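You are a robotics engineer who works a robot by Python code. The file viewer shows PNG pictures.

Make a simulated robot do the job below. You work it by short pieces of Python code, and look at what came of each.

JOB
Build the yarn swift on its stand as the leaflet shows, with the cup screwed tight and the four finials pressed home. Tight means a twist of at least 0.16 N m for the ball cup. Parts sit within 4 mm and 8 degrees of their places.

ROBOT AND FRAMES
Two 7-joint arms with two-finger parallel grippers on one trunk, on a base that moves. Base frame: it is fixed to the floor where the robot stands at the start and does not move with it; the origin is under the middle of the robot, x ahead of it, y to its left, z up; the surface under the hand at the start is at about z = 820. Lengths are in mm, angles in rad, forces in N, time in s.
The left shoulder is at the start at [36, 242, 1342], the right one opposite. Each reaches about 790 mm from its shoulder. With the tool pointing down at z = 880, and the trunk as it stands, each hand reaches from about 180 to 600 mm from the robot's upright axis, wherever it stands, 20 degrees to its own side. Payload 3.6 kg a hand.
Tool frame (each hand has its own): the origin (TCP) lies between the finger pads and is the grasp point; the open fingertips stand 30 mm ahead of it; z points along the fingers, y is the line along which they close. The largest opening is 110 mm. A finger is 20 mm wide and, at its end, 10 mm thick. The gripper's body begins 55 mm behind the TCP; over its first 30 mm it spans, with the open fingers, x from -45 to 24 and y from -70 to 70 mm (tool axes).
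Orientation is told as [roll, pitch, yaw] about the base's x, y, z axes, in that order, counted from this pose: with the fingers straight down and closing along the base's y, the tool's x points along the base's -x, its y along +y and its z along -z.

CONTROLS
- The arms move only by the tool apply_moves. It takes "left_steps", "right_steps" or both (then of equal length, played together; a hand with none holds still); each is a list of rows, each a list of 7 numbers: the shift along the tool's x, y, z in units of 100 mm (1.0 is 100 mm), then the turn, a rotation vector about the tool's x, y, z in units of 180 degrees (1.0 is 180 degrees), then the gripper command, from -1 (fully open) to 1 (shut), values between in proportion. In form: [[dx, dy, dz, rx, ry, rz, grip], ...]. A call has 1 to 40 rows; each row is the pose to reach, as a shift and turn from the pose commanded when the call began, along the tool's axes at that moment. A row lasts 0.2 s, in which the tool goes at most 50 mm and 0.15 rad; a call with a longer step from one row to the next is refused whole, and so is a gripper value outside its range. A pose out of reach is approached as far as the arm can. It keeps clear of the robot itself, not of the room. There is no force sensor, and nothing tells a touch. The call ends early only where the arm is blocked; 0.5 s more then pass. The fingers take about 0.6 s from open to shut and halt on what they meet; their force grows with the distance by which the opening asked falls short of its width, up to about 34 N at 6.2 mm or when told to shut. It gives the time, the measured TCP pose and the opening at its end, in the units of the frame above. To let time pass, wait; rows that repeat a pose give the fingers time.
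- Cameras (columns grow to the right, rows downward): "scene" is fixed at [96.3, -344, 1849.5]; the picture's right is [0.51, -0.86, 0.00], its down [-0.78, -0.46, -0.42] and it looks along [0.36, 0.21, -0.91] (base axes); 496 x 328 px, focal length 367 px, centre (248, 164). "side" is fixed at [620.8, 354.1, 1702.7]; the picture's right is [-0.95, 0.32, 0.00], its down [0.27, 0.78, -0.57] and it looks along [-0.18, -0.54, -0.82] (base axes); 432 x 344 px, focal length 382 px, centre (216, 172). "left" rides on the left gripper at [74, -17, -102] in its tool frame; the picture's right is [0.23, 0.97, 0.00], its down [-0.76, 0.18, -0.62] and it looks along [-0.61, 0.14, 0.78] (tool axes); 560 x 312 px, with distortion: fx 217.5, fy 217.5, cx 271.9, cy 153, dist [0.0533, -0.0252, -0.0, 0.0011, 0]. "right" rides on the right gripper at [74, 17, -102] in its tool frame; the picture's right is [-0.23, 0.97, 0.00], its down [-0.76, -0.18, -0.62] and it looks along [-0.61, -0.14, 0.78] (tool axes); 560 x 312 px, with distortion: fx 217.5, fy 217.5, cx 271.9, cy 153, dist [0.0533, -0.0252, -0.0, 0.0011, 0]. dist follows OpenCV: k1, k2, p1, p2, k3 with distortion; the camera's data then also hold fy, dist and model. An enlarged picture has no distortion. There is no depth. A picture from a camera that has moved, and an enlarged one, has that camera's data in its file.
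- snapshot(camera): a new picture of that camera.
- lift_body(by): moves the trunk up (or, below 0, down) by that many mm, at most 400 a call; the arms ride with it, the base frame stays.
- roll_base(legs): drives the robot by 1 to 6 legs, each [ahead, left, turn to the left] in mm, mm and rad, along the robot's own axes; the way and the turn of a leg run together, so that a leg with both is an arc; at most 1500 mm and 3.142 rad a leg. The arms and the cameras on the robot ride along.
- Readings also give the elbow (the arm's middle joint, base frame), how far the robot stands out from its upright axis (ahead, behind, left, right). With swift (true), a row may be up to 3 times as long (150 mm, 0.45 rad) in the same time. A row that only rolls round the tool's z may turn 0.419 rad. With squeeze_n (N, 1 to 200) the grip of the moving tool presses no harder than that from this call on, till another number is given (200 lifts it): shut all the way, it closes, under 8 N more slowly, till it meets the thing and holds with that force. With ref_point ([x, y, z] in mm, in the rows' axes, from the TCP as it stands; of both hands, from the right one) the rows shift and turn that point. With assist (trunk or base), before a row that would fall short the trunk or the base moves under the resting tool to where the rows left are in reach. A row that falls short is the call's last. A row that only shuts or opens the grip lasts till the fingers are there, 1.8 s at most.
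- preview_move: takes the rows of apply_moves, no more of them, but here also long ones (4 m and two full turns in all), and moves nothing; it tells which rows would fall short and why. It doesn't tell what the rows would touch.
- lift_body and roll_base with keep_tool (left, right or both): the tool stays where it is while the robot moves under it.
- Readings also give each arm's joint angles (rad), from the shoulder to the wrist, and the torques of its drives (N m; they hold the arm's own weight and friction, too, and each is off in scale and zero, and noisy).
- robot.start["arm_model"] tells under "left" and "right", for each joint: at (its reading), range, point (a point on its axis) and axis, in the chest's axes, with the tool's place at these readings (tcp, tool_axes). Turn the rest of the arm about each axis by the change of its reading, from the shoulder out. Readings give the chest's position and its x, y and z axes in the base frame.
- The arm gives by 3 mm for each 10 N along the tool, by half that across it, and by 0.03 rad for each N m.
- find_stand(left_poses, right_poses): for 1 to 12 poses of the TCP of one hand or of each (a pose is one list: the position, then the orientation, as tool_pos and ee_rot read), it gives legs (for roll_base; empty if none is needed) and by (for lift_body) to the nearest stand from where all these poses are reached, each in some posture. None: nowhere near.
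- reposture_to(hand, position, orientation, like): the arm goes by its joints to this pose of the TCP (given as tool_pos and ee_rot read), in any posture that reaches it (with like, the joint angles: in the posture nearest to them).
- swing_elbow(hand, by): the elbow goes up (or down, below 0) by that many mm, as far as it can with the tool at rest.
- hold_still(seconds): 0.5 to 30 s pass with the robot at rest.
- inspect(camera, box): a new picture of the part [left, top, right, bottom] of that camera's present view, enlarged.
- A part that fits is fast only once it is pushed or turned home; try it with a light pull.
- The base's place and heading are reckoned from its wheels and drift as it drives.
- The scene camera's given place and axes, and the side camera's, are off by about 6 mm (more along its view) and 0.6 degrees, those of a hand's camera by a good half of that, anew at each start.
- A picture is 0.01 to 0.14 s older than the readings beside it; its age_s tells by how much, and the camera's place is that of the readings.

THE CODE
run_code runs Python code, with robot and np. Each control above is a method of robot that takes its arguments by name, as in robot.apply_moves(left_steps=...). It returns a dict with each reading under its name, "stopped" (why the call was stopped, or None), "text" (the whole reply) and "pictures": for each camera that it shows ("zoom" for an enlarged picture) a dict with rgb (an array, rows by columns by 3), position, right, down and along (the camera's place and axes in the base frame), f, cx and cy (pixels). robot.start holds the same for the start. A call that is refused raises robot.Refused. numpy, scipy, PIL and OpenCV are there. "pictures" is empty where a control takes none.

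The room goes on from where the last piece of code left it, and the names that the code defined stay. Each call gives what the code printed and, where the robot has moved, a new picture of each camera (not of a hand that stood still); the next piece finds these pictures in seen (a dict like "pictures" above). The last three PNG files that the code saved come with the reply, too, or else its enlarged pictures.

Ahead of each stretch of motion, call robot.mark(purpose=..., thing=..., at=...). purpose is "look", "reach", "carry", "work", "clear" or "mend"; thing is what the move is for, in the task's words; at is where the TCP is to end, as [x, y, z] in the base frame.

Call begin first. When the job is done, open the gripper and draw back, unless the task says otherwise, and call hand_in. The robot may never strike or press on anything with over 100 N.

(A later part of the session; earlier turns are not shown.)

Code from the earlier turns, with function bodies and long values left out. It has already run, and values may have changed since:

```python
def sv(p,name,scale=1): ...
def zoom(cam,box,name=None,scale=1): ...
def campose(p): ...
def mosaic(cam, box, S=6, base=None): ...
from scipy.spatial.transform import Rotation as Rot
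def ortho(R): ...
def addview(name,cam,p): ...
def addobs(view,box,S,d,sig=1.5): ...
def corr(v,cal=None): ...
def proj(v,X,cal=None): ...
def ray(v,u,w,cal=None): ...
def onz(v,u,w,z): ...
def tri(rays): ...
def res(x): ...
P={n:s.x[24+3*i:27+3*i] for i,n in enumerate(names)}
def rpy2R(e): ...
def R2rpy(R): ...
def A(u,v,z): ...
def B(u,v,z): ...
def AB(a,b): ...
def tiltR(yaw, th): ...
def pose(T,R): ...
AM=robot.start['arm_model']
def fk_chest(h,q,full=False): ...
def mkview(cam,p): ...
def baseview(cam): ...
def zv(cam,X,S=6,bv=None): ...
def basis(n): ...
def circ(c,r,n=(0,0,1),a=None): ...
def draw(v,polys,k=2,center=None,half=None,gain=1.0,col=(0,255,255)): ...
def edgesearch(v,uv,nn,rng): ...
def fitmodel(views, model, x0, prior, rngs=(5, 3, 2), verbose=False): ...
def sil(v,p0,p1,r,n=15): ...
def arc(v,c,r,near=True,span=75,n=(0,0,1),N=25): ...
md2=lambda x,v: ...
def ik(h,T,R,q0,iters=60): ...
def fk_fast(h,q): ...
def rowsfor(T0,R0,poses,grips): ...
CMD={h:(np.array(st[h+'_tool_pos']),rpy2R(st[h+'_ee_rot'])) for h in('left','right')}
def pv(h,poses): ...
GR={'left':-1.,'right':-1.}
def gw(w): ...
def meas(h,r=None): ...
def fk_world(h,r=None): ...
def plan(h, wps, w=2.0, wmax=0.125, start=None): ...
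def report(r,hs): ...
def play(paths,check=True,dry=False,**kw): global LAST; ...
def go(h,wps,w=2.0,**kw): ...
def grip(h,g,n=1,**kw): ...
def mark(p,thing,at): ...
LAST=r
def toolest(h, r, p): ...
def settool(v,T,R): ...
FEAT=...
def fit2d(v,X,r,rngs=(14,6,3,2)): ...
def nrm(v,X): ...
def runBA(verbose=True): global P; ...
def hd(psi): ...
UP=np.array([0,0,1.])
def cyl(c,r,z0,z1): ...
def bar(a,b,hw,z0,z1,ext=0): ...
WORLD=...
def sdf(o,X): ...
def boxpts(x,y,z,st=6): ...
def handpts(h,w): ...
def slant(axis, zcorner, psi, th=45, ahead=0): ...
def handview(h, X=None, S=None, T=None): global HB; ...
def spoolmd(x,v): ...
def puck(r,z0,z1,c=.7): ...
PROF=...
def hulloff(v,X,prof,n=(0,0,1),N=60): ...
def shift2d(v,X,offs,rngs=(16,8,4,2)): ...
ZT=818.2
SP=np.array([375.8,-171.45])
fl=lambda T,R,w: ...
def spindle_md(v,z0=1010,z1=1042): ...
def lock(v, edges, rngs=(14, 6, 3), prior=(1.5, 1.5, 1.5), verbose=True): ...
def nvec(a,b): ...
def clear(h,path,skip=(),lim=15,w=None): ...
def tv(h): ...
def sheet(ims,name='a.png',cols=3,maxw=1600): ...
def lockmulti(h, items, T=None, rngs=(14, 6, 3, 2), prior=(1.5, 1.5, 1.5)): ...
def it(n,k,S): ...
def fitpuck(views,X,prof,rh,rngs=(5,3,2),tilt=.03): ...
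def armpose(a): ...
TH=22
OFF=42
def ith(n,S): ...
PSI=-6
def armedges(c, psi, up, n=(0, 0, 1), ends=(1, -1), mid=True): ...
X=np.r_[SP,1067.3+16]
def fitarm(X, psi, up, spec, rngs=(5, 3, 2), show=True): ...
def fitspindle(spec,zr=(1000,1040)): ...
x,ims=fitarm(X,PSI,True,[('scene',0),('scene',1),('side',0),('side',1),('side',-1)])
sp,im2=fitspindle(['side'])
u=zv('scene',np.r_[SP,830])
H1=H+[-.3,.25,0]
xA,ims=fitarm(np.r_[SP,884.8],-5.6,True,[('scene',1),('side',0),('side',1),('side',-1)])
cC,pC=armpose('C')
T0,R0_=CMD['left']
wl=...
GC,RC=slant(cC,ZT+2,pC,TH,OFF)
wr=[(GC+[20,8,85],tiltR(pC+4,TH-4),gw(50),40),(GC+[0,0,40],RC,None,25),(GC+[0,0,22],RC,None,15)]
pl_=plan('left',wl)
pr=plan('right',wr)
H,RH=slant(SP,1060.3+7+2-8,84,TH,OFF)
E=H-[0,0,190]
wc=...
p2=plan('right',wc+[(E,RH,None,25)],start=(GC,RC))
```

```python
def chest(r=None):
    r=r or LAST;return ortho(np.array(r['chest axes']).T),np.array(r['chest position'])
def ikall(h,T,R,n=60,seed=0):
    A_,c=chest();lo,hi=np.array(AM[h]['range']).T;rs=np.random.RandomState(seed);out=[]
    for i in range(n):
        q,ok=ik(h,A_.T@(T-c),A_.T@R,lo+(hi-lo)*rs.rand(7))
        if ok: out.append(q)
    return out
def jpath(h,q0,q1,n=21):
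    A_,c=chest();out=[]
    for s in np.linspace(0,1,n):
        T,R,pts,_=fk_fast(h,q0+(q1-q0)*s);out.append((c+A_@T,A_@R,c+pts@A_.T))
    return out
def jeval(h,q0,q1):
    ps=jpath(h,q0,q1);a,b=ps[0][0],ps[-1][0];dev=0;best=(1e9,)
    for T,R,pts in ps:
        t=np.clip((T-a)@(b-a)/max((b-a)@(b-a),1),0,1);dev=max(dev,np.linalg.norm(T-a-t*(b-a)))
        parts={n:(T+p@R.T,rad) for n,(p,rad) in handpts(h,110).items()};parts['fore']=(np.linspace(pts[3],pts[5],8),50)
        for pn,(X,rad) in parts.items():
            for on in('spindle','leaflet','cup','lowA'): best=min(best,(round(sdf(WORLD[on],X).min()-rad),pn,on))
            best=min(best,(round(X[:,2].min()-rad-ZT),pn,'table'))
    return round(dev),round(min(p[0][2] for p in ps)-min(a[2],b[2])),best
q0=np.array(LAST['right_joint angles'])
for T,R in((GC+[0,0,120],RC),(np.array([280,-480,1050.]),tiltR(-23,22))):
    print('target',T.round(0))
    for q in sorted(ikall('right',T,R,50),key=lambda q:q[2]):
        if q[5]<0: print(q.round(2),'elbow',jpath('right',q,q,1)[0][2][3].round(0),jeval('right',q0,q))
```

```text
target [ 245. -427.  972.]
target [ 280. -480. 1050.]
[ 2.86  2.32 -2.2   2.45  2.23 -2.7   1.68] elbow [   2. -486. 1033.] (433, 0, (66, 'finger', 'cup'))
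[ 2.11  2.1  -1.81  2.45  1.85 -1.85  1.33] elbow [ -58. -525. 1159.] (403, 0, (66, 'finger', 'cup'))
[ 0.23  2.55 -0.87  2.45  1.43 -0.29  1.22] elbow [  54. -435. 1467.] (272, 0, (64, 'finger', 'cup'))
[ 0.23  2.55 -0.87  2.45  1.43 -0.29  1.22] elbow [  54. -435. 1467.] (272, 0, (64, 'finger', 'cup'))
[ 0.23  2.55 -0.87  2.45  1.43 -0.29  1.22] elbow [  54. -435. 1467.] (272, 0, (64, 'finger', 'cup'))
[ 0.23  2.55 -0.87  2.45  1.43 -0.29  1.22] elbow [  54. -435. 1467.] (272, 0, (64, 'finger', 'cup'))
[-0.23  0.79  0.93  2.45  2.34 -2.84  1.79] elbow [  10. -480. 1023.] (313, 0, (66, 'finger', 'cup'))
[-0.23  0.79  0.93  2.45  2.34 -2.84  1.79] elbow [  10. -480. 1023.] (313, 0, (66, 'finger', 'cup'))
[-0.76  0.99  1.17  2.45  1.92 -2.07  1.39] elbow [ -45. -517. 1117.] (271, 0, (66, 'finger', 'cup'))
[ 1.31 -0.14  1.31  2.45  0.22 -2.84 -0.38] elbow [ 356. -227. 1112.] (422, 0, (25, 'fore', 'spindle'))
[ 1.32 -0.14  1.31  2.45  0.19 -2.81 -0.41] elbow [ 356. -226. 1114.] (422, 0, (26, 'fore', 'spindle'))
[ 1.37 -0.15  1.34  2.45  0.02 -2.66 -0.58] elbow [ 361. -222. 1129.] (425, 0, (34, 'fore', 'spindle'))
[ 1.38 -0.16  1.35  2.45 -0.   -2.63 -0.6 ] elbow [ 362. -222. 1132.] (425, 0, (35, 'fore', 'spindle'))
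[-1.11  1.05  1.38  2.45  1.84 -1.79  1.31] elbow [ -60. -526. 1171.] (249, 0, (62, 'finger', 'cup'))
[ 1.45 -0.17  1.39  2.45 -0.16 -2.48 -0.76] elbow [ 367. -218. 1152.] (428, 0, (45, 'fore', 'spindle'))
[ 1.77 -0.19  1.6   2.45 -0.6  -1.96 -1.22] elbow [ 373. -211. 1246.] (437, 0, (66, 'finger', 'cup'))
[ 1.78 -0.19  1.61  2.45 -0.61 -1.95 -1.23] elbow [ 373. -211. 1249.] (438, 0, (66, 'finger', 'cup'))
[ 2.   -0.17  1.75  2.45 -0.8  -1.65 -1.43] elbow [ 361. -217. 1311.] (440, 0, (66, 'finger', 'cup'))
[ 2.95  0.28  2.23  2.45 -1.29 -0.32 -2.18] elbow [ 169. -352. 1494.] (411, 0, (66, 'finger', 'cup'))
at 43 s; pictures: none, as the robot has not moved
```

```python
def chestat(dz):
    p=max(0.0443-0.0006*dz,0);return Rot.from_euler('y',p).as_matrix(),np.array([16.4+(p-.0443)*345,0,1343.5+dz])
def family(h,T,R,dz,n=40,seed=1):
    A_,c=chestat(dz);lo,hi=np.array(AM[h]['range']).T;rs=np.random.RandomState(seed);out=[]
    for i in range(n):
        q0=np.array([rs.uniform(-.5,2.2),rs.uniform(0,1.5),rs.uniform(-2,.8),2,rs.uniform(1,2.8),rs.choice([-1,1])*rs.uniform(1,2.8),rs.uniform(-1,2.5)])
        q,ok=ik(h,A_.T@(T-c),A_.T@R,q0,40)
        if ok: out.append((q,c+A_@fk_fast(h,q)[2][3]))
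    return out
tasks={'Cpick':(GC,RC),'Cmid':(np.array([355,-410,1112.]),tiltR(35,22)),'Ctop':(H+[0,0,20],RH),'ring top':slant([363,-296],1065,84),'ring low':slant([363,-296],896,84),'cup':(np.r_[SP,1115],tiltR(0,0)),'peg':(np.array([676,-116,990.]),tiltR(5,30))}
for dz in(-120,0,100):
    print('dz',dz)
    for k,(T,R) in tasks.items():
        f=[(q,e) for q,e in family('right',T,R,dz) if e[1]<-300]
        s=''
        for nm,sel in(('same',lambda q:q[5]>0 and q[4]>0),('flip',lambda q:q[5]<0)):
            g=[(q,e) for q,e in f if sel(q)]
            s+=' | %s %d'%(nm,len(g))+(' elbow z %d..%d'%(min(e[2] for q,e in g),max(e[2] for q,e in g)) if g else '')
        print('  ',k,s)
```

```text
dz -120
   Cpick  | same 5 elbow z 1287..1287 | flip 14 elbow z 987..1294
   Cmid  | same 0 | flip 21 elbow z 1074..1462
   Ctop  | same 0 | flip 19 elbow z 1081..1451
   ring top  | same 0 | flip 19 elbow z 1020..1260
   ring low  | same 0 | flip 17 elbow z 934..1192
   cup  | same 0 | flip 18 elbow z 1175..1462
   peg  | same 0 | flip 2 elbow z 1145..1190
dz 0
   Cpick  | same 0 | flip 12 elbow z 1147..1282
   Cmid  | same 4 elbow z 1094..1094 | flip 21 elbow z 1094..1533
   Ctop  | same 0 | flip 19 elbow z 1103..1440
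   ring top  | same 0 | flip 19 elbow z 1075..1357
   ring low  | same 0 | flip 13 elbow z 1042..1242
   cup  | same 0 | flip 17 elbow z 1186..1505
   peg  | same 0 | flip 0
dz 100
   Cpick  | same 6 elbow z 1302..1308 | flip 12 elbow z 1187..1308
   Cmid  | same 5 elbow z 1146..1153 | flip 19 elbow z 1146..1551
   Ctop  | same 7 elbow z 1149..1157 | flip 18 elbow z 1149..1490
   ring top  | same 0 | flip 17 elbow z 1150..1376
   ring low  | same 2 elbow z 1324..1324 | flip 12 elbow z 1153..1266
   cup  | same 1 elbow z 1203..1203 | flip 19 elbow z 1191..1525
   peg  | same 0 | flip 0
at 43 s; pictures: none, as the robot has not moved
```

```python
from scipy.optimize import minimize
lo,hi=np.array(AM['right']['range']).T
Tp=GC+[0,0,100]
def cost(q):
    ps=jpath('right',q0,q,11);a,b=ps[0][0],ps[-1][0];Ts=np.array([p[0] for p in ps])
    t=np.clip((Ts-a)@(b-a)/max((b-a)@(b-a),1),0,1);dev=np.linalg.norm(Ts-a-t[:,None]*(b-a),axis=1).max()
    ang=Rot.from_matrix(ps[-1][1].T@RC).magnitude();e=ps[-1][2][3]
    return np.linalg.norm(b-Tp)/100+1.5*ang+max(0,dev-180)**2/200+max(0,940-Ts[:,2].min())**2/200+max(0,e[1]+400)**2/1000+.1*np.linalg.norm(q-q0)
res_=[]
for s0 in([-.5,1,1,2.3,2,-1,1.5],[.3,1,0,2.3,2,-.8,1.5],[1,1.5,-1,2.3,1.6,-1,1.3],[-.8,1,1.2,2.3,1.8,-1.8,1.4]):
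    b_=list(zip(lo+.08,hi-.08));b_[5]=(-2.7,-.7)
    s=minimize(cost,s0,method='SLSQP',bounds=b_,options=dict(maxiter=60));q=s.x;T,R,pts=jpath('right',q,q,1)[0];res_.append(q)
    print(round(s.fun,2),q.round(2),'TCP',T.round(0),'toolz',R[:,2].round(2),'elbow',pts[3].round(0),jeval('right',q0,q))
    print([p[0].round(0).tolist() for p in jpath('right',q0,q,7)])
```

```text
1.79 [-1.07  0.44  0.84  2.3   2.05 -0.72 -0.3 ] TCP [ 245. -427.  952.] toolz [ 0.84  0.28 -0.47] elbow [-184. -396. 1101.] (182, -16, (41, 'finger', 'cup'))
[[362.0, -393.0, 953.0], [385.0, -483.0, 937.0], [391.0, -548.0, 965.0], [384.0, -566.0, 1013.0], [367.0, -532.0, 1039.0], [330.0, -472.0, 1016.0], [245.0, -427.0, 952.0]]
1.79 [-1.07  0.44  0.84  2.3   2.04 -0.71 -0.29] TCP [ 246. -427.  952.] toolz [ 0.84  0.28 -0.47] elbow [-184. -396. 1101.] (182, -15, (41, 'finger', 'cup'))
[[362.0, -393.0, 953.0], [384.0, -483.0, 937.0], [391.0, -548.0, 966.0], [384.0, -566.0, 1013.0], [367.0, -532.0, 1040.0], [330.0, -472.0, 1017.0], [246.0, -427.0, 952.0]]
3.34 [-0.43  1.74  0.34  1.56  1.86 -1.19  0.85] TCP [ 469. -589. 1028.] toolz [ 0.35 -0.14 -0.93] elbow [ 118. -548. 1260.] (181, 0, (41, 'finger', 'leaflet'))
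[[362.0, -393.0, 953.0], [414.0, -556.0, 996.0], [467.0, -631.0, 1107.0], [524.0, -600.0, 1186.0], [557.0, -530.0, 1166.0], [536.0, -517.0, 1079.0], [469.0, -589.0, 1028.0]]
1.79 [-1.07  0.44  0.84  2.3   2.05 -0.72 -0.3 ] TCP [ 245. -427.  952.] toolz [ 0.84  0.28 -0.47] elbow [-183. -396. 1101.] (182, -16, (41, 'finger', 'cup'))
[[362.0, -393.0, 953.0], [384.0, -483.0, 937.0], [391.0, -548.0, 966.0], [384.0, -566.0, 1013.0], [367.0, -532.0, 1040.0], [330.0, -472.0, 1017.0], [245.0, -427.0, 952.0]]
at 43 s; pictures: none, as the robot has not moved
```

```python
Tp=GC+[10,0,115]
def cost(q):
    ps=jpath('right',q0,q,13);a,b=ps[0][0],ps[-1][0];Ts=np.array([p[0] for p in ps])
    t=np.clip((Ts-a)@(b-a)/max((b-a)@(b-a),1),0,1);dev=np.linalg.norm(Ts-a-t[:,None]*(b-a),axis=1).max()
    ang=Rot.from_matrix(ps[-1][1].T@RC).magnitude();e=ps[-1][2][3]
    return np.linalg.norm(b-Tp)/100+1.5*ang+max(0,dev-176)**2/100+max(0,945-Ts[:,2].min())**2/100+max(0,e[1]+430)**2/1000+.1*np.linalg.norm(q-q0)
b_=list(zip(lo+.12,hi-.12));b_[5]=(-2.7,-.65)
qf=minimize(cost,res_[0],method='SLSQP',bounds=b_,options=dict(maxiter=80)).x;Tf,Rf,pts=jpath('right',qf,qf,1)[0]
ev=jeval('right',q0,qf);print(qf.round(2),Tf.round(0),Rf.round(2),pts[3].round(0),ev)
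mark('clear','lower notch-up arm',wl[-1][0]);grip('left',gw(50));go('left',wl)
assert ev[0]<190 and ev[2][0]>30
mark('reach','lower notch-down arm',Tf)
r=robot.reposture_to(hand='right',position=[float(x) for x in Tf],orientation=[float(x) for x in R2rpy(Rf)],like=[float(x) for x in qf]);LAST=r;CMD['right']=(Tf,Rf);report(r,['right'])
```

```text
[-1.03  0.57  0.7   2.37  1.79 -0.67  0.02] [ 270. -374.  941.] [[-0.64 -0.01  0.77]
 [ 0.44  0.81  0.38]
 [-0.63  0.58 -0.52]] [-159. -426. 1097.] (178, -1, (37, 'finger', 'cup'))
left t 43.8 TCP [ 331.8 -166.2  902. ] -cmd [ 0.   0.4 -0.1] rot err [ 0.0023  0.0038 -0.0015] w 50.0 elbow [339.7, 107.3, 1159.8] q [1.508, -0.354, -1.902, 1.553, 1.553, -1.712, 2.452] tau [10.95, -2.73, 6.79, 0.86, -0.55, -0.01, 0.04] chest [42.5, -0.6, 1222.5]
left t 47.2 TCP [ 470.8  110.2 1030. ] -cmd [0.8 0.2 0. ] rot err [0.0035 0.0044 0.0011] w 36.3 elbow [307.1, 435.8, 1203.0] q [1.623, 0.761, -1.588, 2.147, 1.497, -1.442, 1.358] tau [12.16, -0.62, 6.84, 1.11, -0.7, 0.27, 0.12] chest [41.3, -1.2, 1223.3]
right t 52.1 TCP [ 269.8 -373.7  941.3] -cmd [0.1 0.1 0.4] rot err [-0.0048 -0.0032  0.002 ] w 110.2 elbow [-159.5, -423.5, 1099.9] q [-1.033, 0.572, 0.703, 2.372, 1.792, -0.672, 0.007] tau [-3.38, 4.02, 4.16, 3.36, 0.63, 0.37, 0.01] chest [41.3, -1.1, 1222.9]
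at 52 s; pictures: scene, right, left, side
```

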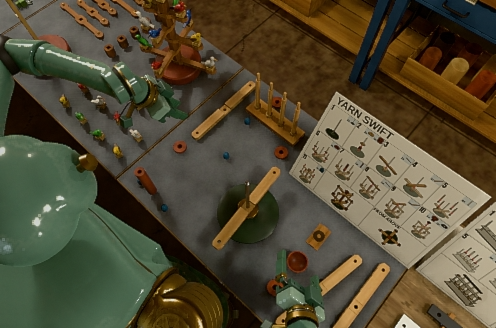

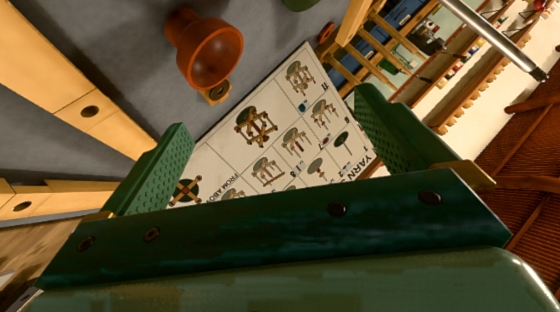

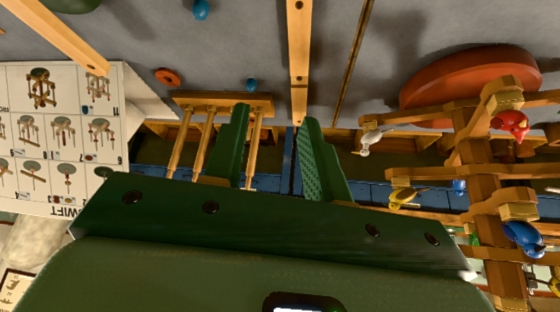

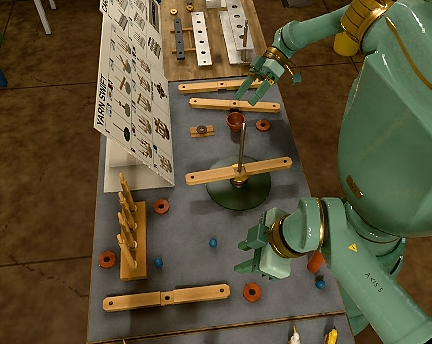

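```python
def checkparts(names,cams=('side','scene')):
    for n in names:
        out=[]
        for c in cams:
            u=zv(c,P[n]);k='ring' if n.startswith('ring') else 'finial' if n[0]=='F' else n
            offs=[circ([0,0,0],FEAT[n])] if n in FEAT and n[0]!='F' else [arc(u,P[n],28,False,100)-P[n]] if n=='cup' else [hulloff(u,P[n],PROF[k])]
            out.append((shift2d(u,P[n],offs,(8,4,2))-P[n]).round(1).tolist())
        print(n,out,end='; ')
    print()
checkparts(['C2','Cc','D2','cup','washer','sleeve'])
xA,ims=fitarm(np.r_[SP,884.5],-6,True,[('scene',1),('scene',-1),('side',1),('side',-1)]);sheet(ims,'a.png',6)
wr=[(GC+[8,15,75],tiltR(pC+8,TH+10),gw(56),35),(GC+[0,0,40],RC,gw(50),25),(GC+[0,0,22],RC,None,15)]
pr=plan('right',wr);clear('right',pr+[(GC,RC,gw(50))],lim=25)
H,RH=slant(SP,1060.3+7+2-8,84,TH,OFF);E=H-[0,0,190]
wc=[(GC+[0,0,40],RC,None,20),(GC+[80,-25,150],tiltR(-5,TH),None,40),(np.array([365,-410,1112.]),tiltR(35,TH),None,40),(H+[0,0,22],RH,None,35),(H,RH,None,10)]
p2=plan('right',wc+[(E,RH,None,25)],start=(GC,RC));clear('right',p2,lim=25,w=28,skip=['armC'])
play({'right':pr+[(GC,RC,gw(50))]+p2},dry=True)
```

```text
C2 [[0.0, 0.0, -0.0], [0.0, -0.0, 0.0]]; Cc [[-0.0, -0.1, 0.1], [0.1, 0.1, 0.0]]; D2 [[-0.0, 0.0, -0.0], [-0.0, -0.1, 0.0]]; cup [[0.2, -0.1, -0.0], [0.0, 0.2, -0.0]]; washer [[0.4, -0.2, 0.1], [0.4, -0.0, 0.1]]; sleeve [[-0.6, -0.7, 0.5], [-0.3, -0.2, -0.1]]; 
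arm [ 375.79 -170.96  884.23] psi -6.94 slope -0.0001
right 12 rows; near: {('finger', 'armC'): (10.7, 11), ('finger', 'table'): (2.0, 11)} ik False q [-0.89  0.88  0.41  2.39  0.89 -1.35  1.28] elbow [ -86. -490. 1097.]
right 30 rows; near: {('finger', 'table'): (7.5, 0), ('finger', 'spindle'): (22.5, 21), ('body', 'spindle'): (20.2, 29), ('finger', 'lowA'): (9.5, 29), ('finger', 'brassS'): (8.3, 29), ('finger', 'spool'): (20.5, 29)} ik True q [-1.13  2.21  0.63  2.15  1.69 -0.63 -0.25] elbow [ 257. -483. 1262.]
42 rows: right hand would fall short: row 5, 6, 7, 8 (row 5: joint 4 at its end (1 is at the shoulder); short by 6.0 mm and 0.122 rad; another posture of the arm reaches the last pose; with assist the robot looks for a place from which the rows are in reach)
at 52 s; pictures: scene, side, a.png
```

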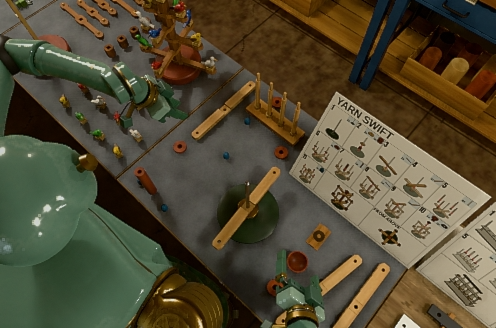

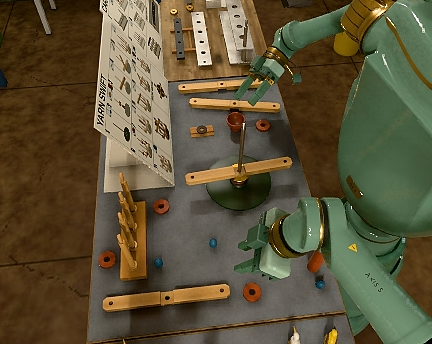

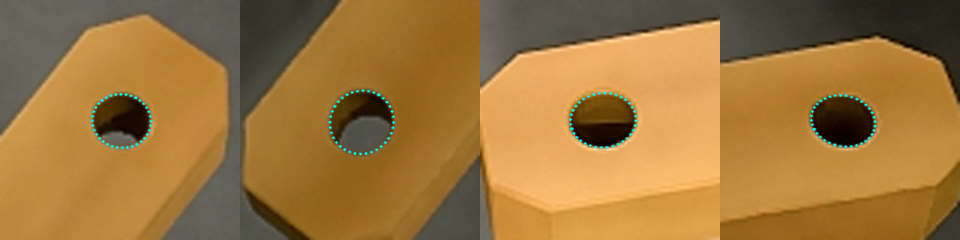

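```python
PA=xA[3]
wr=[(GC+[28,-12,58],tiltR(pC+6,TH+8),gw(60),35),(GC+[2,-1,34],RC,gw(50),25),(GC+[0,0,20],RC,None,15)]
pr=plan('right',wr);clear('right',pr+[(GC,RC,gw(50))],lim=25)
H,RH=slant(SP,1060.3+7+2-8,PA+90,TH,OFF);E=H-[0,0,190]
wc=[(GC+[0,0,30],RC,None,20),(GC+[85,-25,140],tiltR(-5,TH),None,40),(np.array([365,-410,1112.]),tiltR(35,TH),None,40),(H+[0,0,22],RH,None,35),(H,RH,None,10)]
p2=plan('right',wc+[(E,RH,None,25)],start=(GC,RC))
play({'right':pr+[(GC,RC,gw(50))]+p2},dry=True)
mark('reach','lower notch-down arm',GC);go('right',wr)
d,vs=lockmulti('right',[ith('Cc',4),ith('C2',5),ith('Dc',3),ith('D2',5)])
vsd=zv('side',GC)
sheet([draw(u,u['edges'],1,gain=1.1) for u in vs]+[draw(vsd,fl(CMD['right'][0]+d,CMD['right'][1],50),1,gain=1.3)],'a.png',3)
```

```text
right 12 rows; near: {('finger', 'armC'): (10.7, 11), ('finger', 'table'): (2.0, 11)} ik True q [-0.9   0.9   0.41  2.39  0.88 -1.34  1.29] elbow [ -84. -493. 1101.]
42 rows: every row is in reach
right t 54.8 TCP [ 245.4 -427.5  870.3] -cmd [ 0.1 -0.2 -1.5] rot err [-0.0004 -0.0009  0.0009] w 49.9 elbow [-105.5, -446.5, 1054.5] q [-0.777, 0.67, 0.497, 2.436, 1.026, -1.566, 1.122] tau [-0.98, 6.3, 3.81, 4.0, 0.08, 0.06, 0.03] chest [41.3, -1.2, 1223.3]
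  tool shift [ 1.21 -0.32 -0.86]
at 55 s; pictures: scene, right, side, a.png
```

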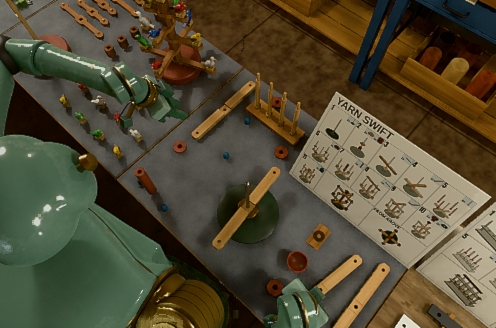

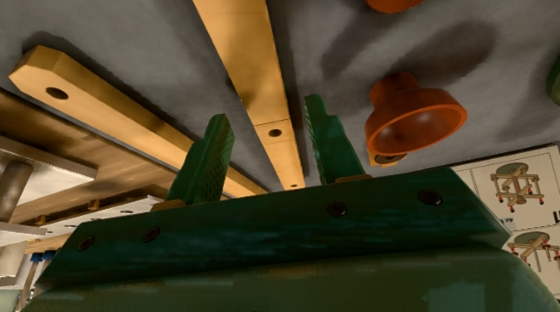

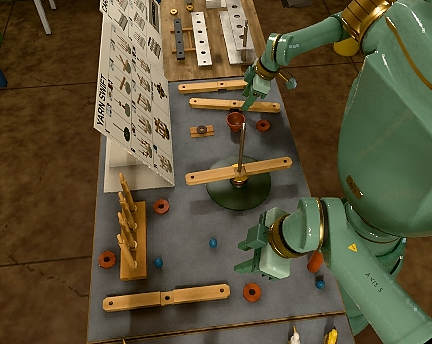

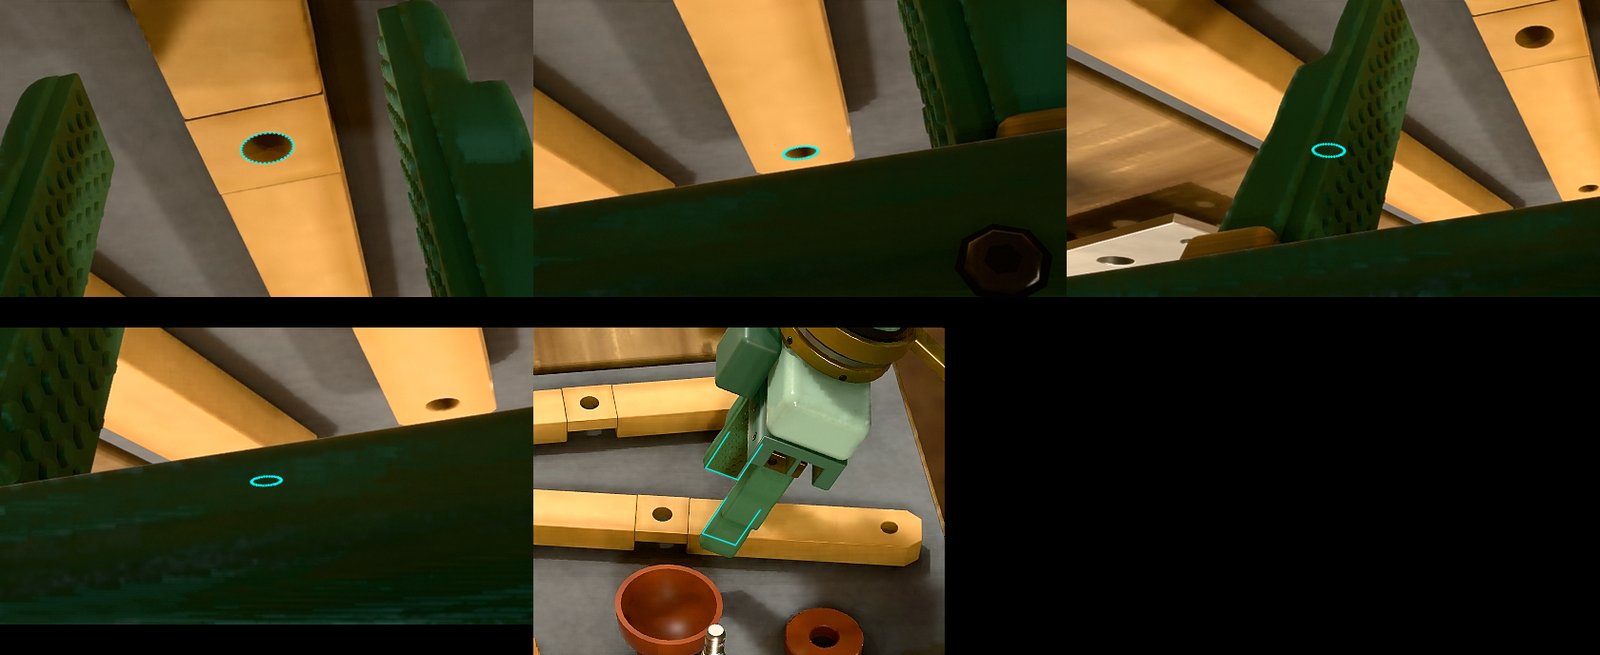

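```python
CMD['right']=(CMD['right'][0]+[.6,-.2,-.9],CMD['right'][1])
go('right',[(GC+[0,0,6],RC,None,10),(GC,RC,None,5)],1.0)
grip('right',1,1,squeeze_n=200)
assert 23<LAST['right_grip_width']<30
del WORLD['armC']
mark('carry','lower notch-down arm',H);go('right',wc)
X=np.r_[SP,1059.3+16]
x,ims=fitarm(X,PA+90,False,[('scene',0),('scene',1),('side',0),('side',1)],(8,4,2))
xA,im2=fitarm(np.r_[SP,884.3],PA,True,[('scene',1),('scene',-1),('side',1),('side',-1)])
sheet(ims+im2,'a.png',4)
```

```text
right t 56.0 TCP [ 245.3 -427.4  852.2] -cmd [-0.  -0.1  0.4] rot err [-0.0004 -0.0009  0.0009] w 49.9 elbow [-104.9, -435.7, 1043.3] q [-0.757, 0.646, 0.445, 2.389, 0.96, -1.511, 1.082] tau [-0.91, 5.37, 3.82, 4.15, 0.0, 0.09, -0.01] chest [41.2, -1.2, 1223.3]
right t 56.8 TCP [ 244.8 -427.8  852.7] -cmd [-0.5 -0.5  0.9] rot err [-0.0021 -0.0002  0.0002] w 27.5 elbow [-108.0, -438.5, 1046.3] q [-0.759, 0.646, 0.447, 2.391, 0.962, -1.511, 1.082] tau [-0.6, 5.72, 3.24, 3.97, 0.09, 0.07, 0.1] chest [41.1, -1.1, 1223.3]
right t 61.9 TCP [ 370.5 -215.  1092.6] -cmd [ 0.   0.1 -0.3] rot err [0.0025 0.0034 0.0019] w 27.5 elbow [186.4, -516.2, 1304.0] q [-0.794, 1.991, 0.983, 2.269, 2.32, -1.276, -0.126] tau [10.93, 4.83, 6.08, -1.68, 0.41, 0.26, 0.0] chest [42.1, 0.7, 1227.2]
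arm [ 377.16 -174.01 1075.49] psi 83.18 slope 0.0
arm [ 375.78 -171.06  884.12] psi -6.97 slope -0.0005
at 62 s; pictures: scene, right, side, a.png
```

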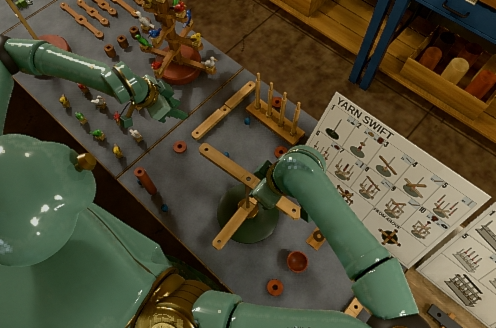

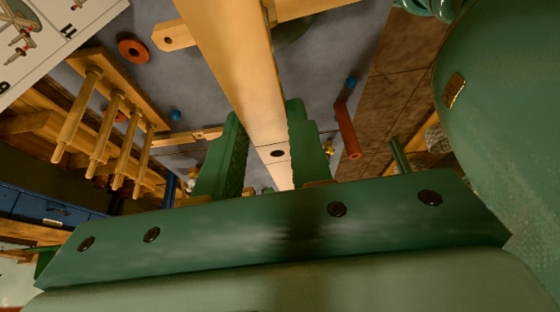

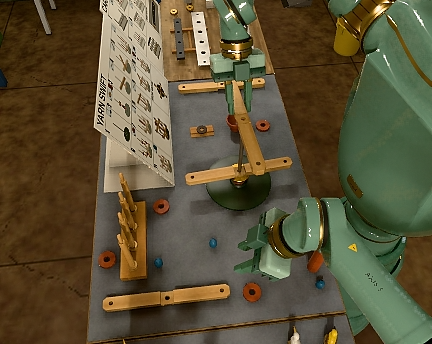

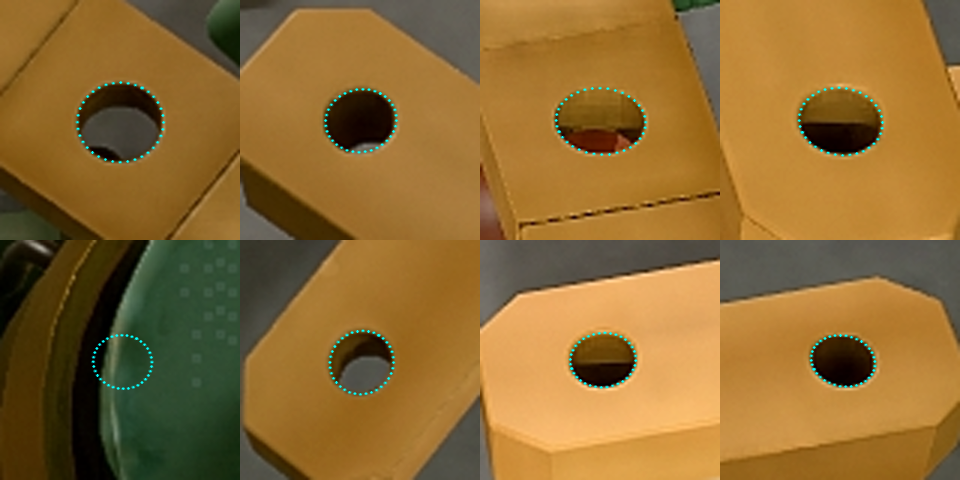

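```python
dl=np.r_[np.array([375.8,-171.3])-x[:2],0];CMD['right']=(CMD['right'][0]-dl,CMD['right'][1])
E=H-[0,0,x[2]-903.3]
mark('carry','lower notch-down arm',E-[0,0,19])
go('right',[(H-[0,0,1],RH,None,4),(H-[0,0,6],RH,None,5),(H-[0,0,30],RH,None,8),(E+[0,0,12],RH,None,24),(E,RH,None,7)],1.2)
x,ims=fitarm(np.r_[SP,903.3],PA+90,False,[('scene',1),('side',1),('scene',-1),('side',-1)],(6,3,2))
xA,im2=fitarm(np.r_[SP,884.3],PA,True,[('scene',1),('scene',-1),('side',1),('side',-1)])
sheet(ims+im2,'a.png',8)
v=handview('right',np.r_[SP,890],2,T=tv('right'))
sheet([draw(zv('side',np.r_[SP,885]),[],2,np.r_[SP,885],150,1.5),draw(v,[],1.6,gain=1.3)],'b.png',2)
```

```text
right t 65.0 TCP [ 369.  -212.3  921.4] -cmd [-1.5  2.8  0.7] rot err [0.0025 0.0034 0.0019] w 27.5 elbow [262.0, -471.6, 1289.3] q [-0.979, 2.262, 0.506, 2.201, 1.737, -0.553, -0.243] tau [12.63, 3.33, 5.02, 0.05, 0.23, 0.21, 0.04] chest [42.7, 0.5, 1220.2]
arm [ 375.93 -171.05  902.73] psi 83.2 slope 0.0025
arm [ 375.79 -170.97  884.21] psi -6.94 slope -0.0003
at 65 s; pictures: scene, right, side, a.png, b.png
```

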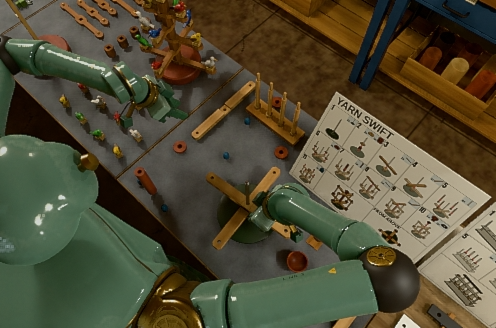

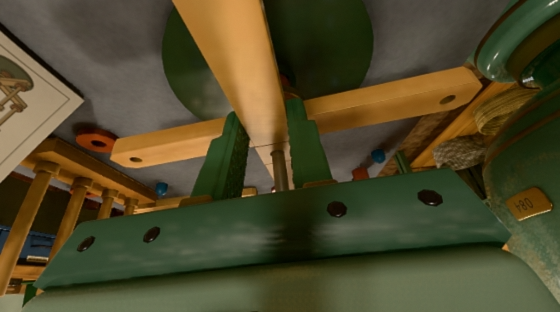

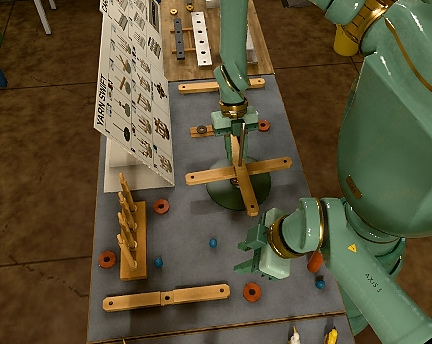

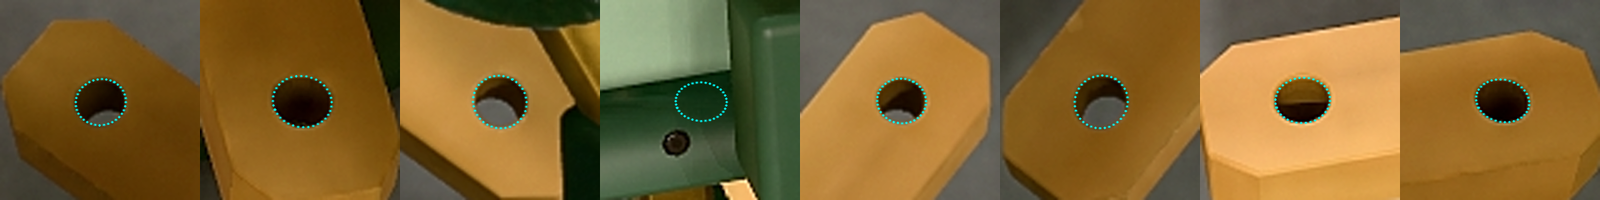

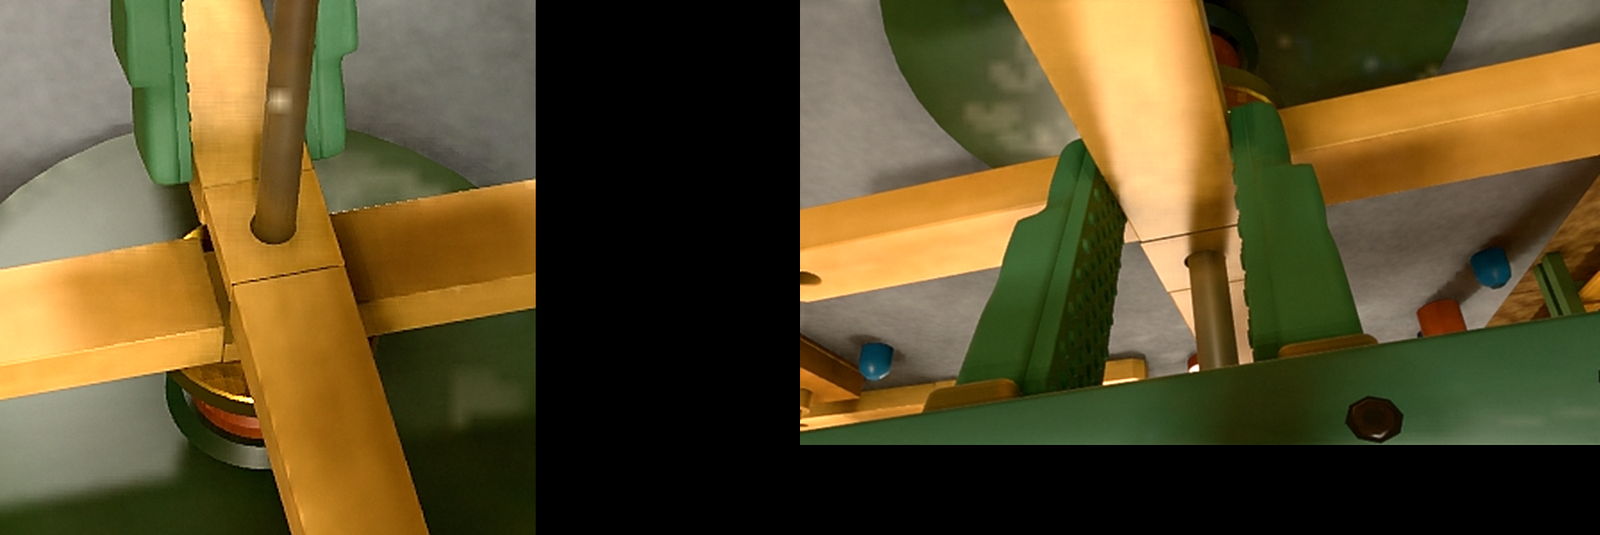

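```python
E2=E-[.1,0,x[2]-884.3]
mark('work','lower notch-down arm',E2)
go('right',[(E2,RH,None,4)],1.2)
xC,ims=fitarm(np.r_[SP,884.5],PA+90,False,[('scene',1),('side',1),('scene',-1)],(6,3,2))
xA,im2=fitarm(np.r_[SP,884.3],PA,True,[('scene',1),('scene',-1),('side',1),('side',-1)])
sheet([draw(zv('side',np.r_[SP,885]),[],2,np.r_[SP,885],120,1.5)]+[np.vstack(ims[:2]),np.vstack([ims[2],im2[0]])],'a.png',3)
```

```text
right t 66.5 TCP [ 369.1 -212.3  903.4] -cmd [-1.3  2.8  1.2] rot err [0.0025 0.0034 0.0019] w 27.5 elbow [269.2, -469.1, 1280.4] q [-1.038, 2.279, 0.504, 2.175, 1.667, -0.511, -0.218] tau [11.98, 3.15, 4.51, 0.34, 0.25, 0.36, 0.04] chest [43.1, 0.7, 1220.1]
arm [ 376.03 -171.3   884.69] psi 83.26 slope 0.0093
arm [ 375.53 -171.45  884.22] psi -6.74 slope -0.0007
at 66 s; pictures: scene, right, side, a.png
```

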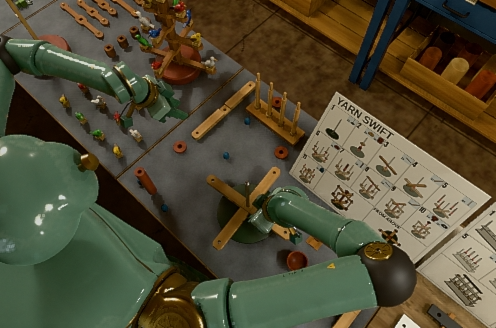

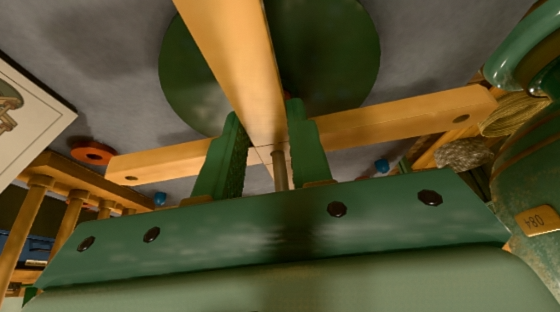

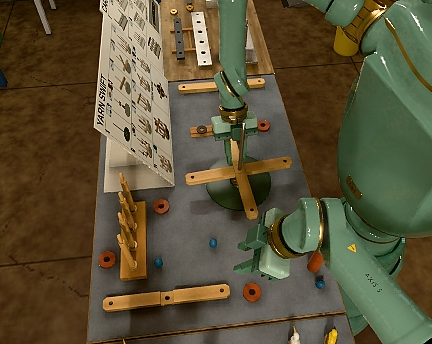

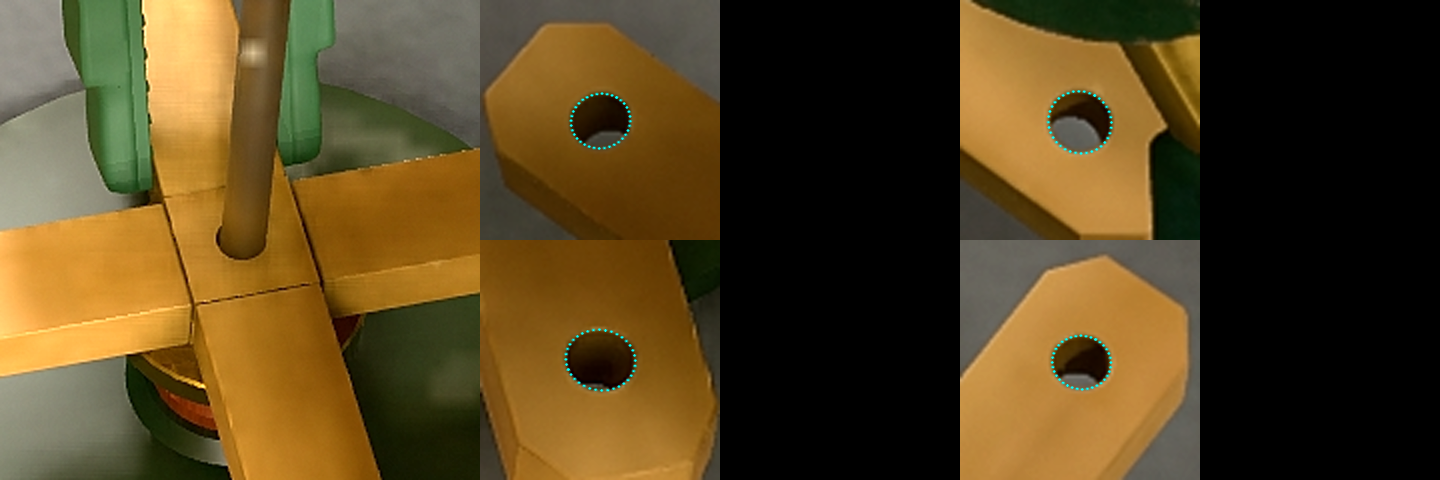

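```python
PA=-6.75
def setcross(pa):
    WORLD['lowA']=bar(SP-125*hd(pa)[:2],SP+125*hd(pa)[:2],14,868.5,884.5,15);WORLD['lowC']=bar(SP-125*hd(pa+90)[:2],SP+125*hd(pa+90)[:2],14,868.5,884.5,15)
setcross(PA)
END={k:np.r_[SP,884.3]+125.1*hd(PA+a) for k,a in(('far',0),('left',90),('near',180),('right',270))}
T0,R0_=CMD['right']
def pegpose(axis,z,psi,th):
    R=tiltR(psi,th);return np.array([axis[0],axis[1],z])-R@[0,0,12],R
GP,RP=pegpose(P['P3'],955,5,30)
wr=[(T0-hd(83)*15+UP*50,R0_,None,20),(np.array([420,-260,1080.]),tiltR(45,26),gw(36),40),(GP-hd(5)*70+UP*40,RP,None,40),(GP,RP,None,20)]
GR['right']=gw(50);pr=plan('right',wr);GR['right']=1
play({'right':pr},dry=True)
for q,e in sorted(family('right',GP,RP,-120,30),key=lambda x:x[1][2])[::4]: print(q.round(2),e.round(0))
```

```text
20 rows: right hand would fall short: row 14, 15, 16, 17, 18, 19, 20 (row 14: joint 1, 2 at its end (1 is at the shoulder); short by 4.0 mm and 0.0 rad; another posture of the arm reaches the last pose; with assist the robot looks for a place from which the rows are in reach)
[ 0.95 -0.19 -0.1   1.14  2.48  1.78  2.68] [ 307. -178. 1038.]
[ 0.97 -0.08 -0.29  1.14  2.65  1.78  2.81] [ 314. -207. 1040.]
[ 0.95 -0.29  0.06  1.14  2.35  1.75  2.59] [ 302. -153. 1042.]
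[ 0.96 -0.37  0.19  1.14  2.25  1.72  2.53] [ 298. -134. 1048.]
[ 1.14  0.18 -0.82  1.14  1.02 -1.65  1.04] [ 336. -278. 1076.]
[ 1.27  0.27 -1.11  1.14 -2.84  1.52 -2.9 ] [ 347. -301. 1110.]
[ 1.97  0.09 -2.54  1.14  2.   -0.62  1.11] [ 367. -252. 1285.]
at 66 s; pictures: scene, side
```

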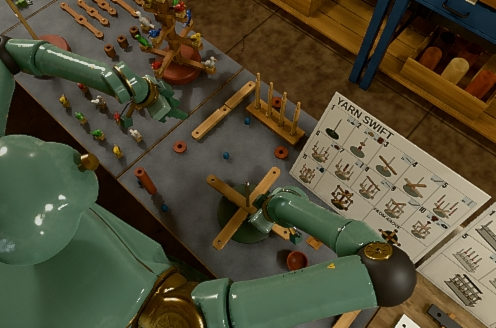

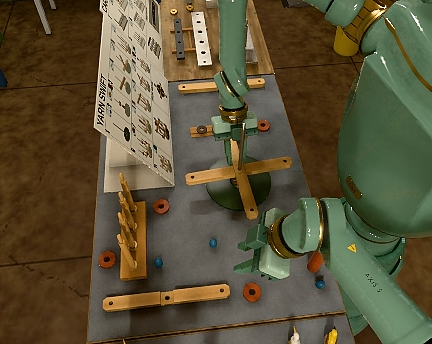

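```python
def simrows(h,path):
    A_,c=chest();q=np.array(LAST[h+'_joint angles'])
    for T,R,g in path: q,ok=ik(h,A_.T@(T-c),A_.T@R,q)
    return q,ok
def jclear(h,qa,qb,w=40,n=15):
    best=(1e9,)
    for T,R,pts in jpath(h,qa,qb,n):
        parts={n_:(T+p@R.T,rad) for n_,(p,rad) in handpts(h,w).items()};parts['fore']=(np.linspace(pts[3],pts[5],8),50)
        for pn,(X,rad) in parts.items():
            for on in('spindle','leaflet','P3','P4'): best=min(best,(round(sdf(WORLD[on],X).min()-rad),pn,on))
    return best
Tp=GP-hd(5)*90+UP*110
def search(h,q0,Tp,Rp,s0,bl,zmin,devmax=160):
    lo,hi=np.array(AM[h]['range']).T
    def cost(q):
        ps=jpath(h,q0,q,11);a,b=ps[0][0],ps[-1][0];Ts=np.array([p[0] for p in ps])
        t=np.clip((Ts-a)@(b-a)/max((b-a)@(b-a),1),0,1);dev=np.linalg.norm(Ts-a-t[:,None]*(b-a),axis=1).max()
        return np.linalg.norm(b-Tp)/100+1.5*Rot.from_matrix(ps[-1][1].T@Rp).magnitude()+max(0,dev-devmax)**2/100+max(0,zmin-Ts[:,2].min())**2/100+.1*np.linalg.norm(q-q0)
    b_=list(zip(lo+.12,hi-.12))
    for i,b in bl.items(): b_[i]=b
    s=minimize(cost,s0,method='SLSQP',bounds=b_,options=dict(maxiter=80));return s.x,s.fun
for Ts,Rs in((np.array([360,-290,1100.]),tiltR(60,25)),(np.array([380,-360,1100.]),tiltR(35,25)),(np.array([330,-400,1100.]),tiltR(10,25))):
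    GR['right']=gw(50);pr=plan('right',[wr[0],(Ts,Rs,gw(36),40)]);GR['right']=1;q0,ok=simrows('right',pr);print('start',Ts,q0.round(2),ok)
    for s0 in([1.6,.4,-1.7,1.6,1.6,-1.3,1.2],[.5,1.2,-.8,2,1.6,-1.3,.8]):
        q,f=search('right',q0,Tp,RP,s0,{1:(0,1.25),5:(-2.7,-.5)},1070);ps=jpath('right',q0,q,6)
        print(round(f,2),q.round(2),'toolz',ps[-1][1][:,2].round(2),'elbow',ps[-1][2][3].round(0),jeval('right',q0,q)[:2],jclear('right',q0,q),[p[0].round(0).tolist() for p in ps])
```

```text
start [ 360. -290. 1100.] [-0.05  1.73  0.31  2.34  2.26 -1.34  0.11] True
1.38 [ 1.03  0.   -0.07  1.69  1.35 -2.55  1.15] toolz [ 0.54  0.28 -0.79] elbow [ 327. -239. 1049.] (134, -32) (18, 'fore', 'spindle') [[360.0, -290.0, 1100.0], [412.0, -348.0, 1103.0], [462.0, -374.0, 1086.0], [519.0, -349.0, 1069.0], [573.0, -274.0, 1078.0], [604.0, -165.0, 1129.0]]
0.8 [ 2.31  0.44 -2.2   1.78  1.84 -1.09  1.54] toolz [ 0.5   0.04 -0.87] elbow [ 311. -353. 1373.] (86, -31) (48, 'finger', 'spindle') [[360.0, -290.0, 1100.0], [398.0, -291.0, 1083.0], [441.0, -223.0, 1070.0], [470.0, -129.0, 1070.0], [497.0, -78.0, 1069.0], [561.0, -121.0, 1110.0]]
start [ 380. -360. 1100.] [ 0.04  1.38  0.4   2.27  2.17 -1.81  0.62] True
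0.93 [ 1.61  0.61 -1.23  1.77  1.74 -1.92  1.6 ] toolz [ 0.5   0.06 -0.87] elbow [ 333. -398. 1207.] (50, -33) (91, 'cam', 'spindle') [[380.0, -360.0, 1100.0], [416.0, -351.0, 1079.0], [459.0, -311.0, 1068.0], [502.0, -253.0, 1072.0], [538.0, -193.0, 1092.0], [569.0, -149.0, 1127.0]]
0.63 [ 2.2   0.48 -2.11  1.76  1.78 -1.17  1.55] toolz [ 0.5   0.04 -0.87] elbow [ 321. -364. 1346.] (83, -29) (61, 'cam', 'spindle') [[380.0, -360.0, 1100.0], [421.0, -305.0, 1074.0], [461.0, -212.0, 1069.0], [484.0, -122.0, 1071.0], [510.0, -81.0, 1069.0], [568.0, -124.0, 1097.0]]
start [ 330. -400. 1100.] [-0.39  1.2   0.95  2.44  2.17 -2.07  1.11] True
0.7 [ 2.22  0.5  -2.14  1.78  1.76 -1.13  1.54] toolz [ 0.5   0.05 -0.86] elbow [ 318. -368. 1348.] (120, -27) (49, 'finger', 'spindle') [[330.0, -400.0, 1100.0], [386.0, -326.0, 1071.0], [437.0, -210.0, 1073.0], [460.0, -98.0, 1081.0], [488.0, -55.0, 1069.0], [568.0, -131.0, 1094.0]]
0.69 [ 2.23  0.47 -2.15  1.77  1.78 -1.13  1.55] toolz [ 0.5   0.04 -0.87] elbow [ 319. -361. 1352.] (123, -28) (47, 'finger', 'spindle') [[330.0, -400.0, 1100.0], [386.0, -325.0, 1070.0], [437.0, -206.0, 1074.0], [458.0, -91.0, 1083.0], [485.0, -48.0, 1069.0], [567.0, -126.0, 1095.0]]
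at 66 s; pictures: none, as the robot has not moved
```

```python
Ts,Rs=np.array([380,-360,1100.]),tiltR(35,25)
wr=[(T0-hd(83)*15+UP*50,R0_,None,20),(Ts,Rs,gw(36),40)]
mark('clear','lower notch-down arm',Ts);grip('right',gw(50));clear('right',plan('right',wr),lim=20);go('right',wr)
q0=np.array(LAST['right_joint angles'])
for s0 in([1.6,.6,-1.3,1.75,1.7,-1.9,1.6],[2.1,.5,-2.0,1.75,1.7,-1.2,1.5]):
    q,f=search('right',q0,Tp,RP,s0,{1:(0,1.25),5:(-2.7,-.5)},1075,120);ps=jpath('right',q0,q,6)
    print(round(f,2),q.round(2),'toolz',ps[-1][1][:,2].round(2),'elbow',ps[-1][2][3].round(0),jeval('right',q0,q)[:2],jclear('right',q0,q),[p[0].round(0).tolist() for p in ps]);res_.append(q)
xA,im2=fitarm(np.r_[SP,884.3],PA,True,[('scene',1),('scene',-1),('side',1),('side',-1)])
xC,ims=fitarm(np.r_[SP,884.3],PA+90,False,[('scene',1),('side',1),('scene',-1),('side',-1)]);sheet(im2+ims,'a.png',8)
```

```text
right t 67.0 TCP [ 368.6 -212.3  903.4] -cmd [-1.8  2.8  1.2] rot err [0.0025 0.0034 0.0019] w 50.0 elbow [267.0, -470.8, 1282.5] q [-1.04, 2.281, 0.504, 2.173, 1.667, -0.511, -0.218] tau [11.62, 2.32, 4.48, 0.26, 0.32, 0.25, -0.03] chest [42.4, 0.6, 1220.2]
right 12 rows; near: {('finger', 'brassS'): (15.3, 0), ('finger', 'lowA'): (10.8, 0), ('finger', 'lowC'): (10.7, 0)} ik True q [ 0.04  1.38  0.39  2.27  2.17 -1.81  0.62] elbow [  85. -549. 1169.]
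right t 70.0 TCP [ 377.6 -358.2 1100.5] -cmd [-2.4  1.8  0.5] rot err [ 0.0004 -0.0005 -0.0039] w 36.3 elbow [62.6, -533.5, 1332.8] q [0.384, 1.951, -0.283, 2.29, 2.152, -1.051, 0.25] tau [5.46, 10.57, 5.86, -1.96, 0.17, 0.22, 0.01] chest [42.1, -1.0, 1221.8]
1.1 [ 2.55  0.29 -2.45  1.86  1.98 -0.83  1.47] toolz [ 0.5   0.04 -0.87] elbow [ 276. -314. 1436.] (95, -26) (61, 'finger', 'spindle') [[377.0, -358.0, 1100.0], [412.0, -319.0, 1078.0], [450.0, -216.0, 1075.0], [462.0, -109.0, 1083.0], [477.0, -65.0, 1083.0], [537.0, -116.0, 1130.0]]
1.1 [ 2.55  0.29 -2.45  1.86  1.98 -0.83  1.48] toolz [ 0.5   0.04 -0.87] elbow [ 276. -314. 1437.] (95, -26) (61, 'finger', 'spindle') [[377.0, -358.0, 1100.0], [412.0, -319.0, 1078.0], [449.0, -216.0, 1075.0], [462.0, -109.0, 1083.0], [477.0, -65.0, 1083.0], [537.0, -116.0, 1130.0]]
arm [ 375.47 -171.39  884.24] psi -6.78 slope -0.0005
arm [ 375.12 -171.18  884.2 ] psi 83.17 slope -0.0003
at 70 s; pictures: scene, right, side, a.png
```

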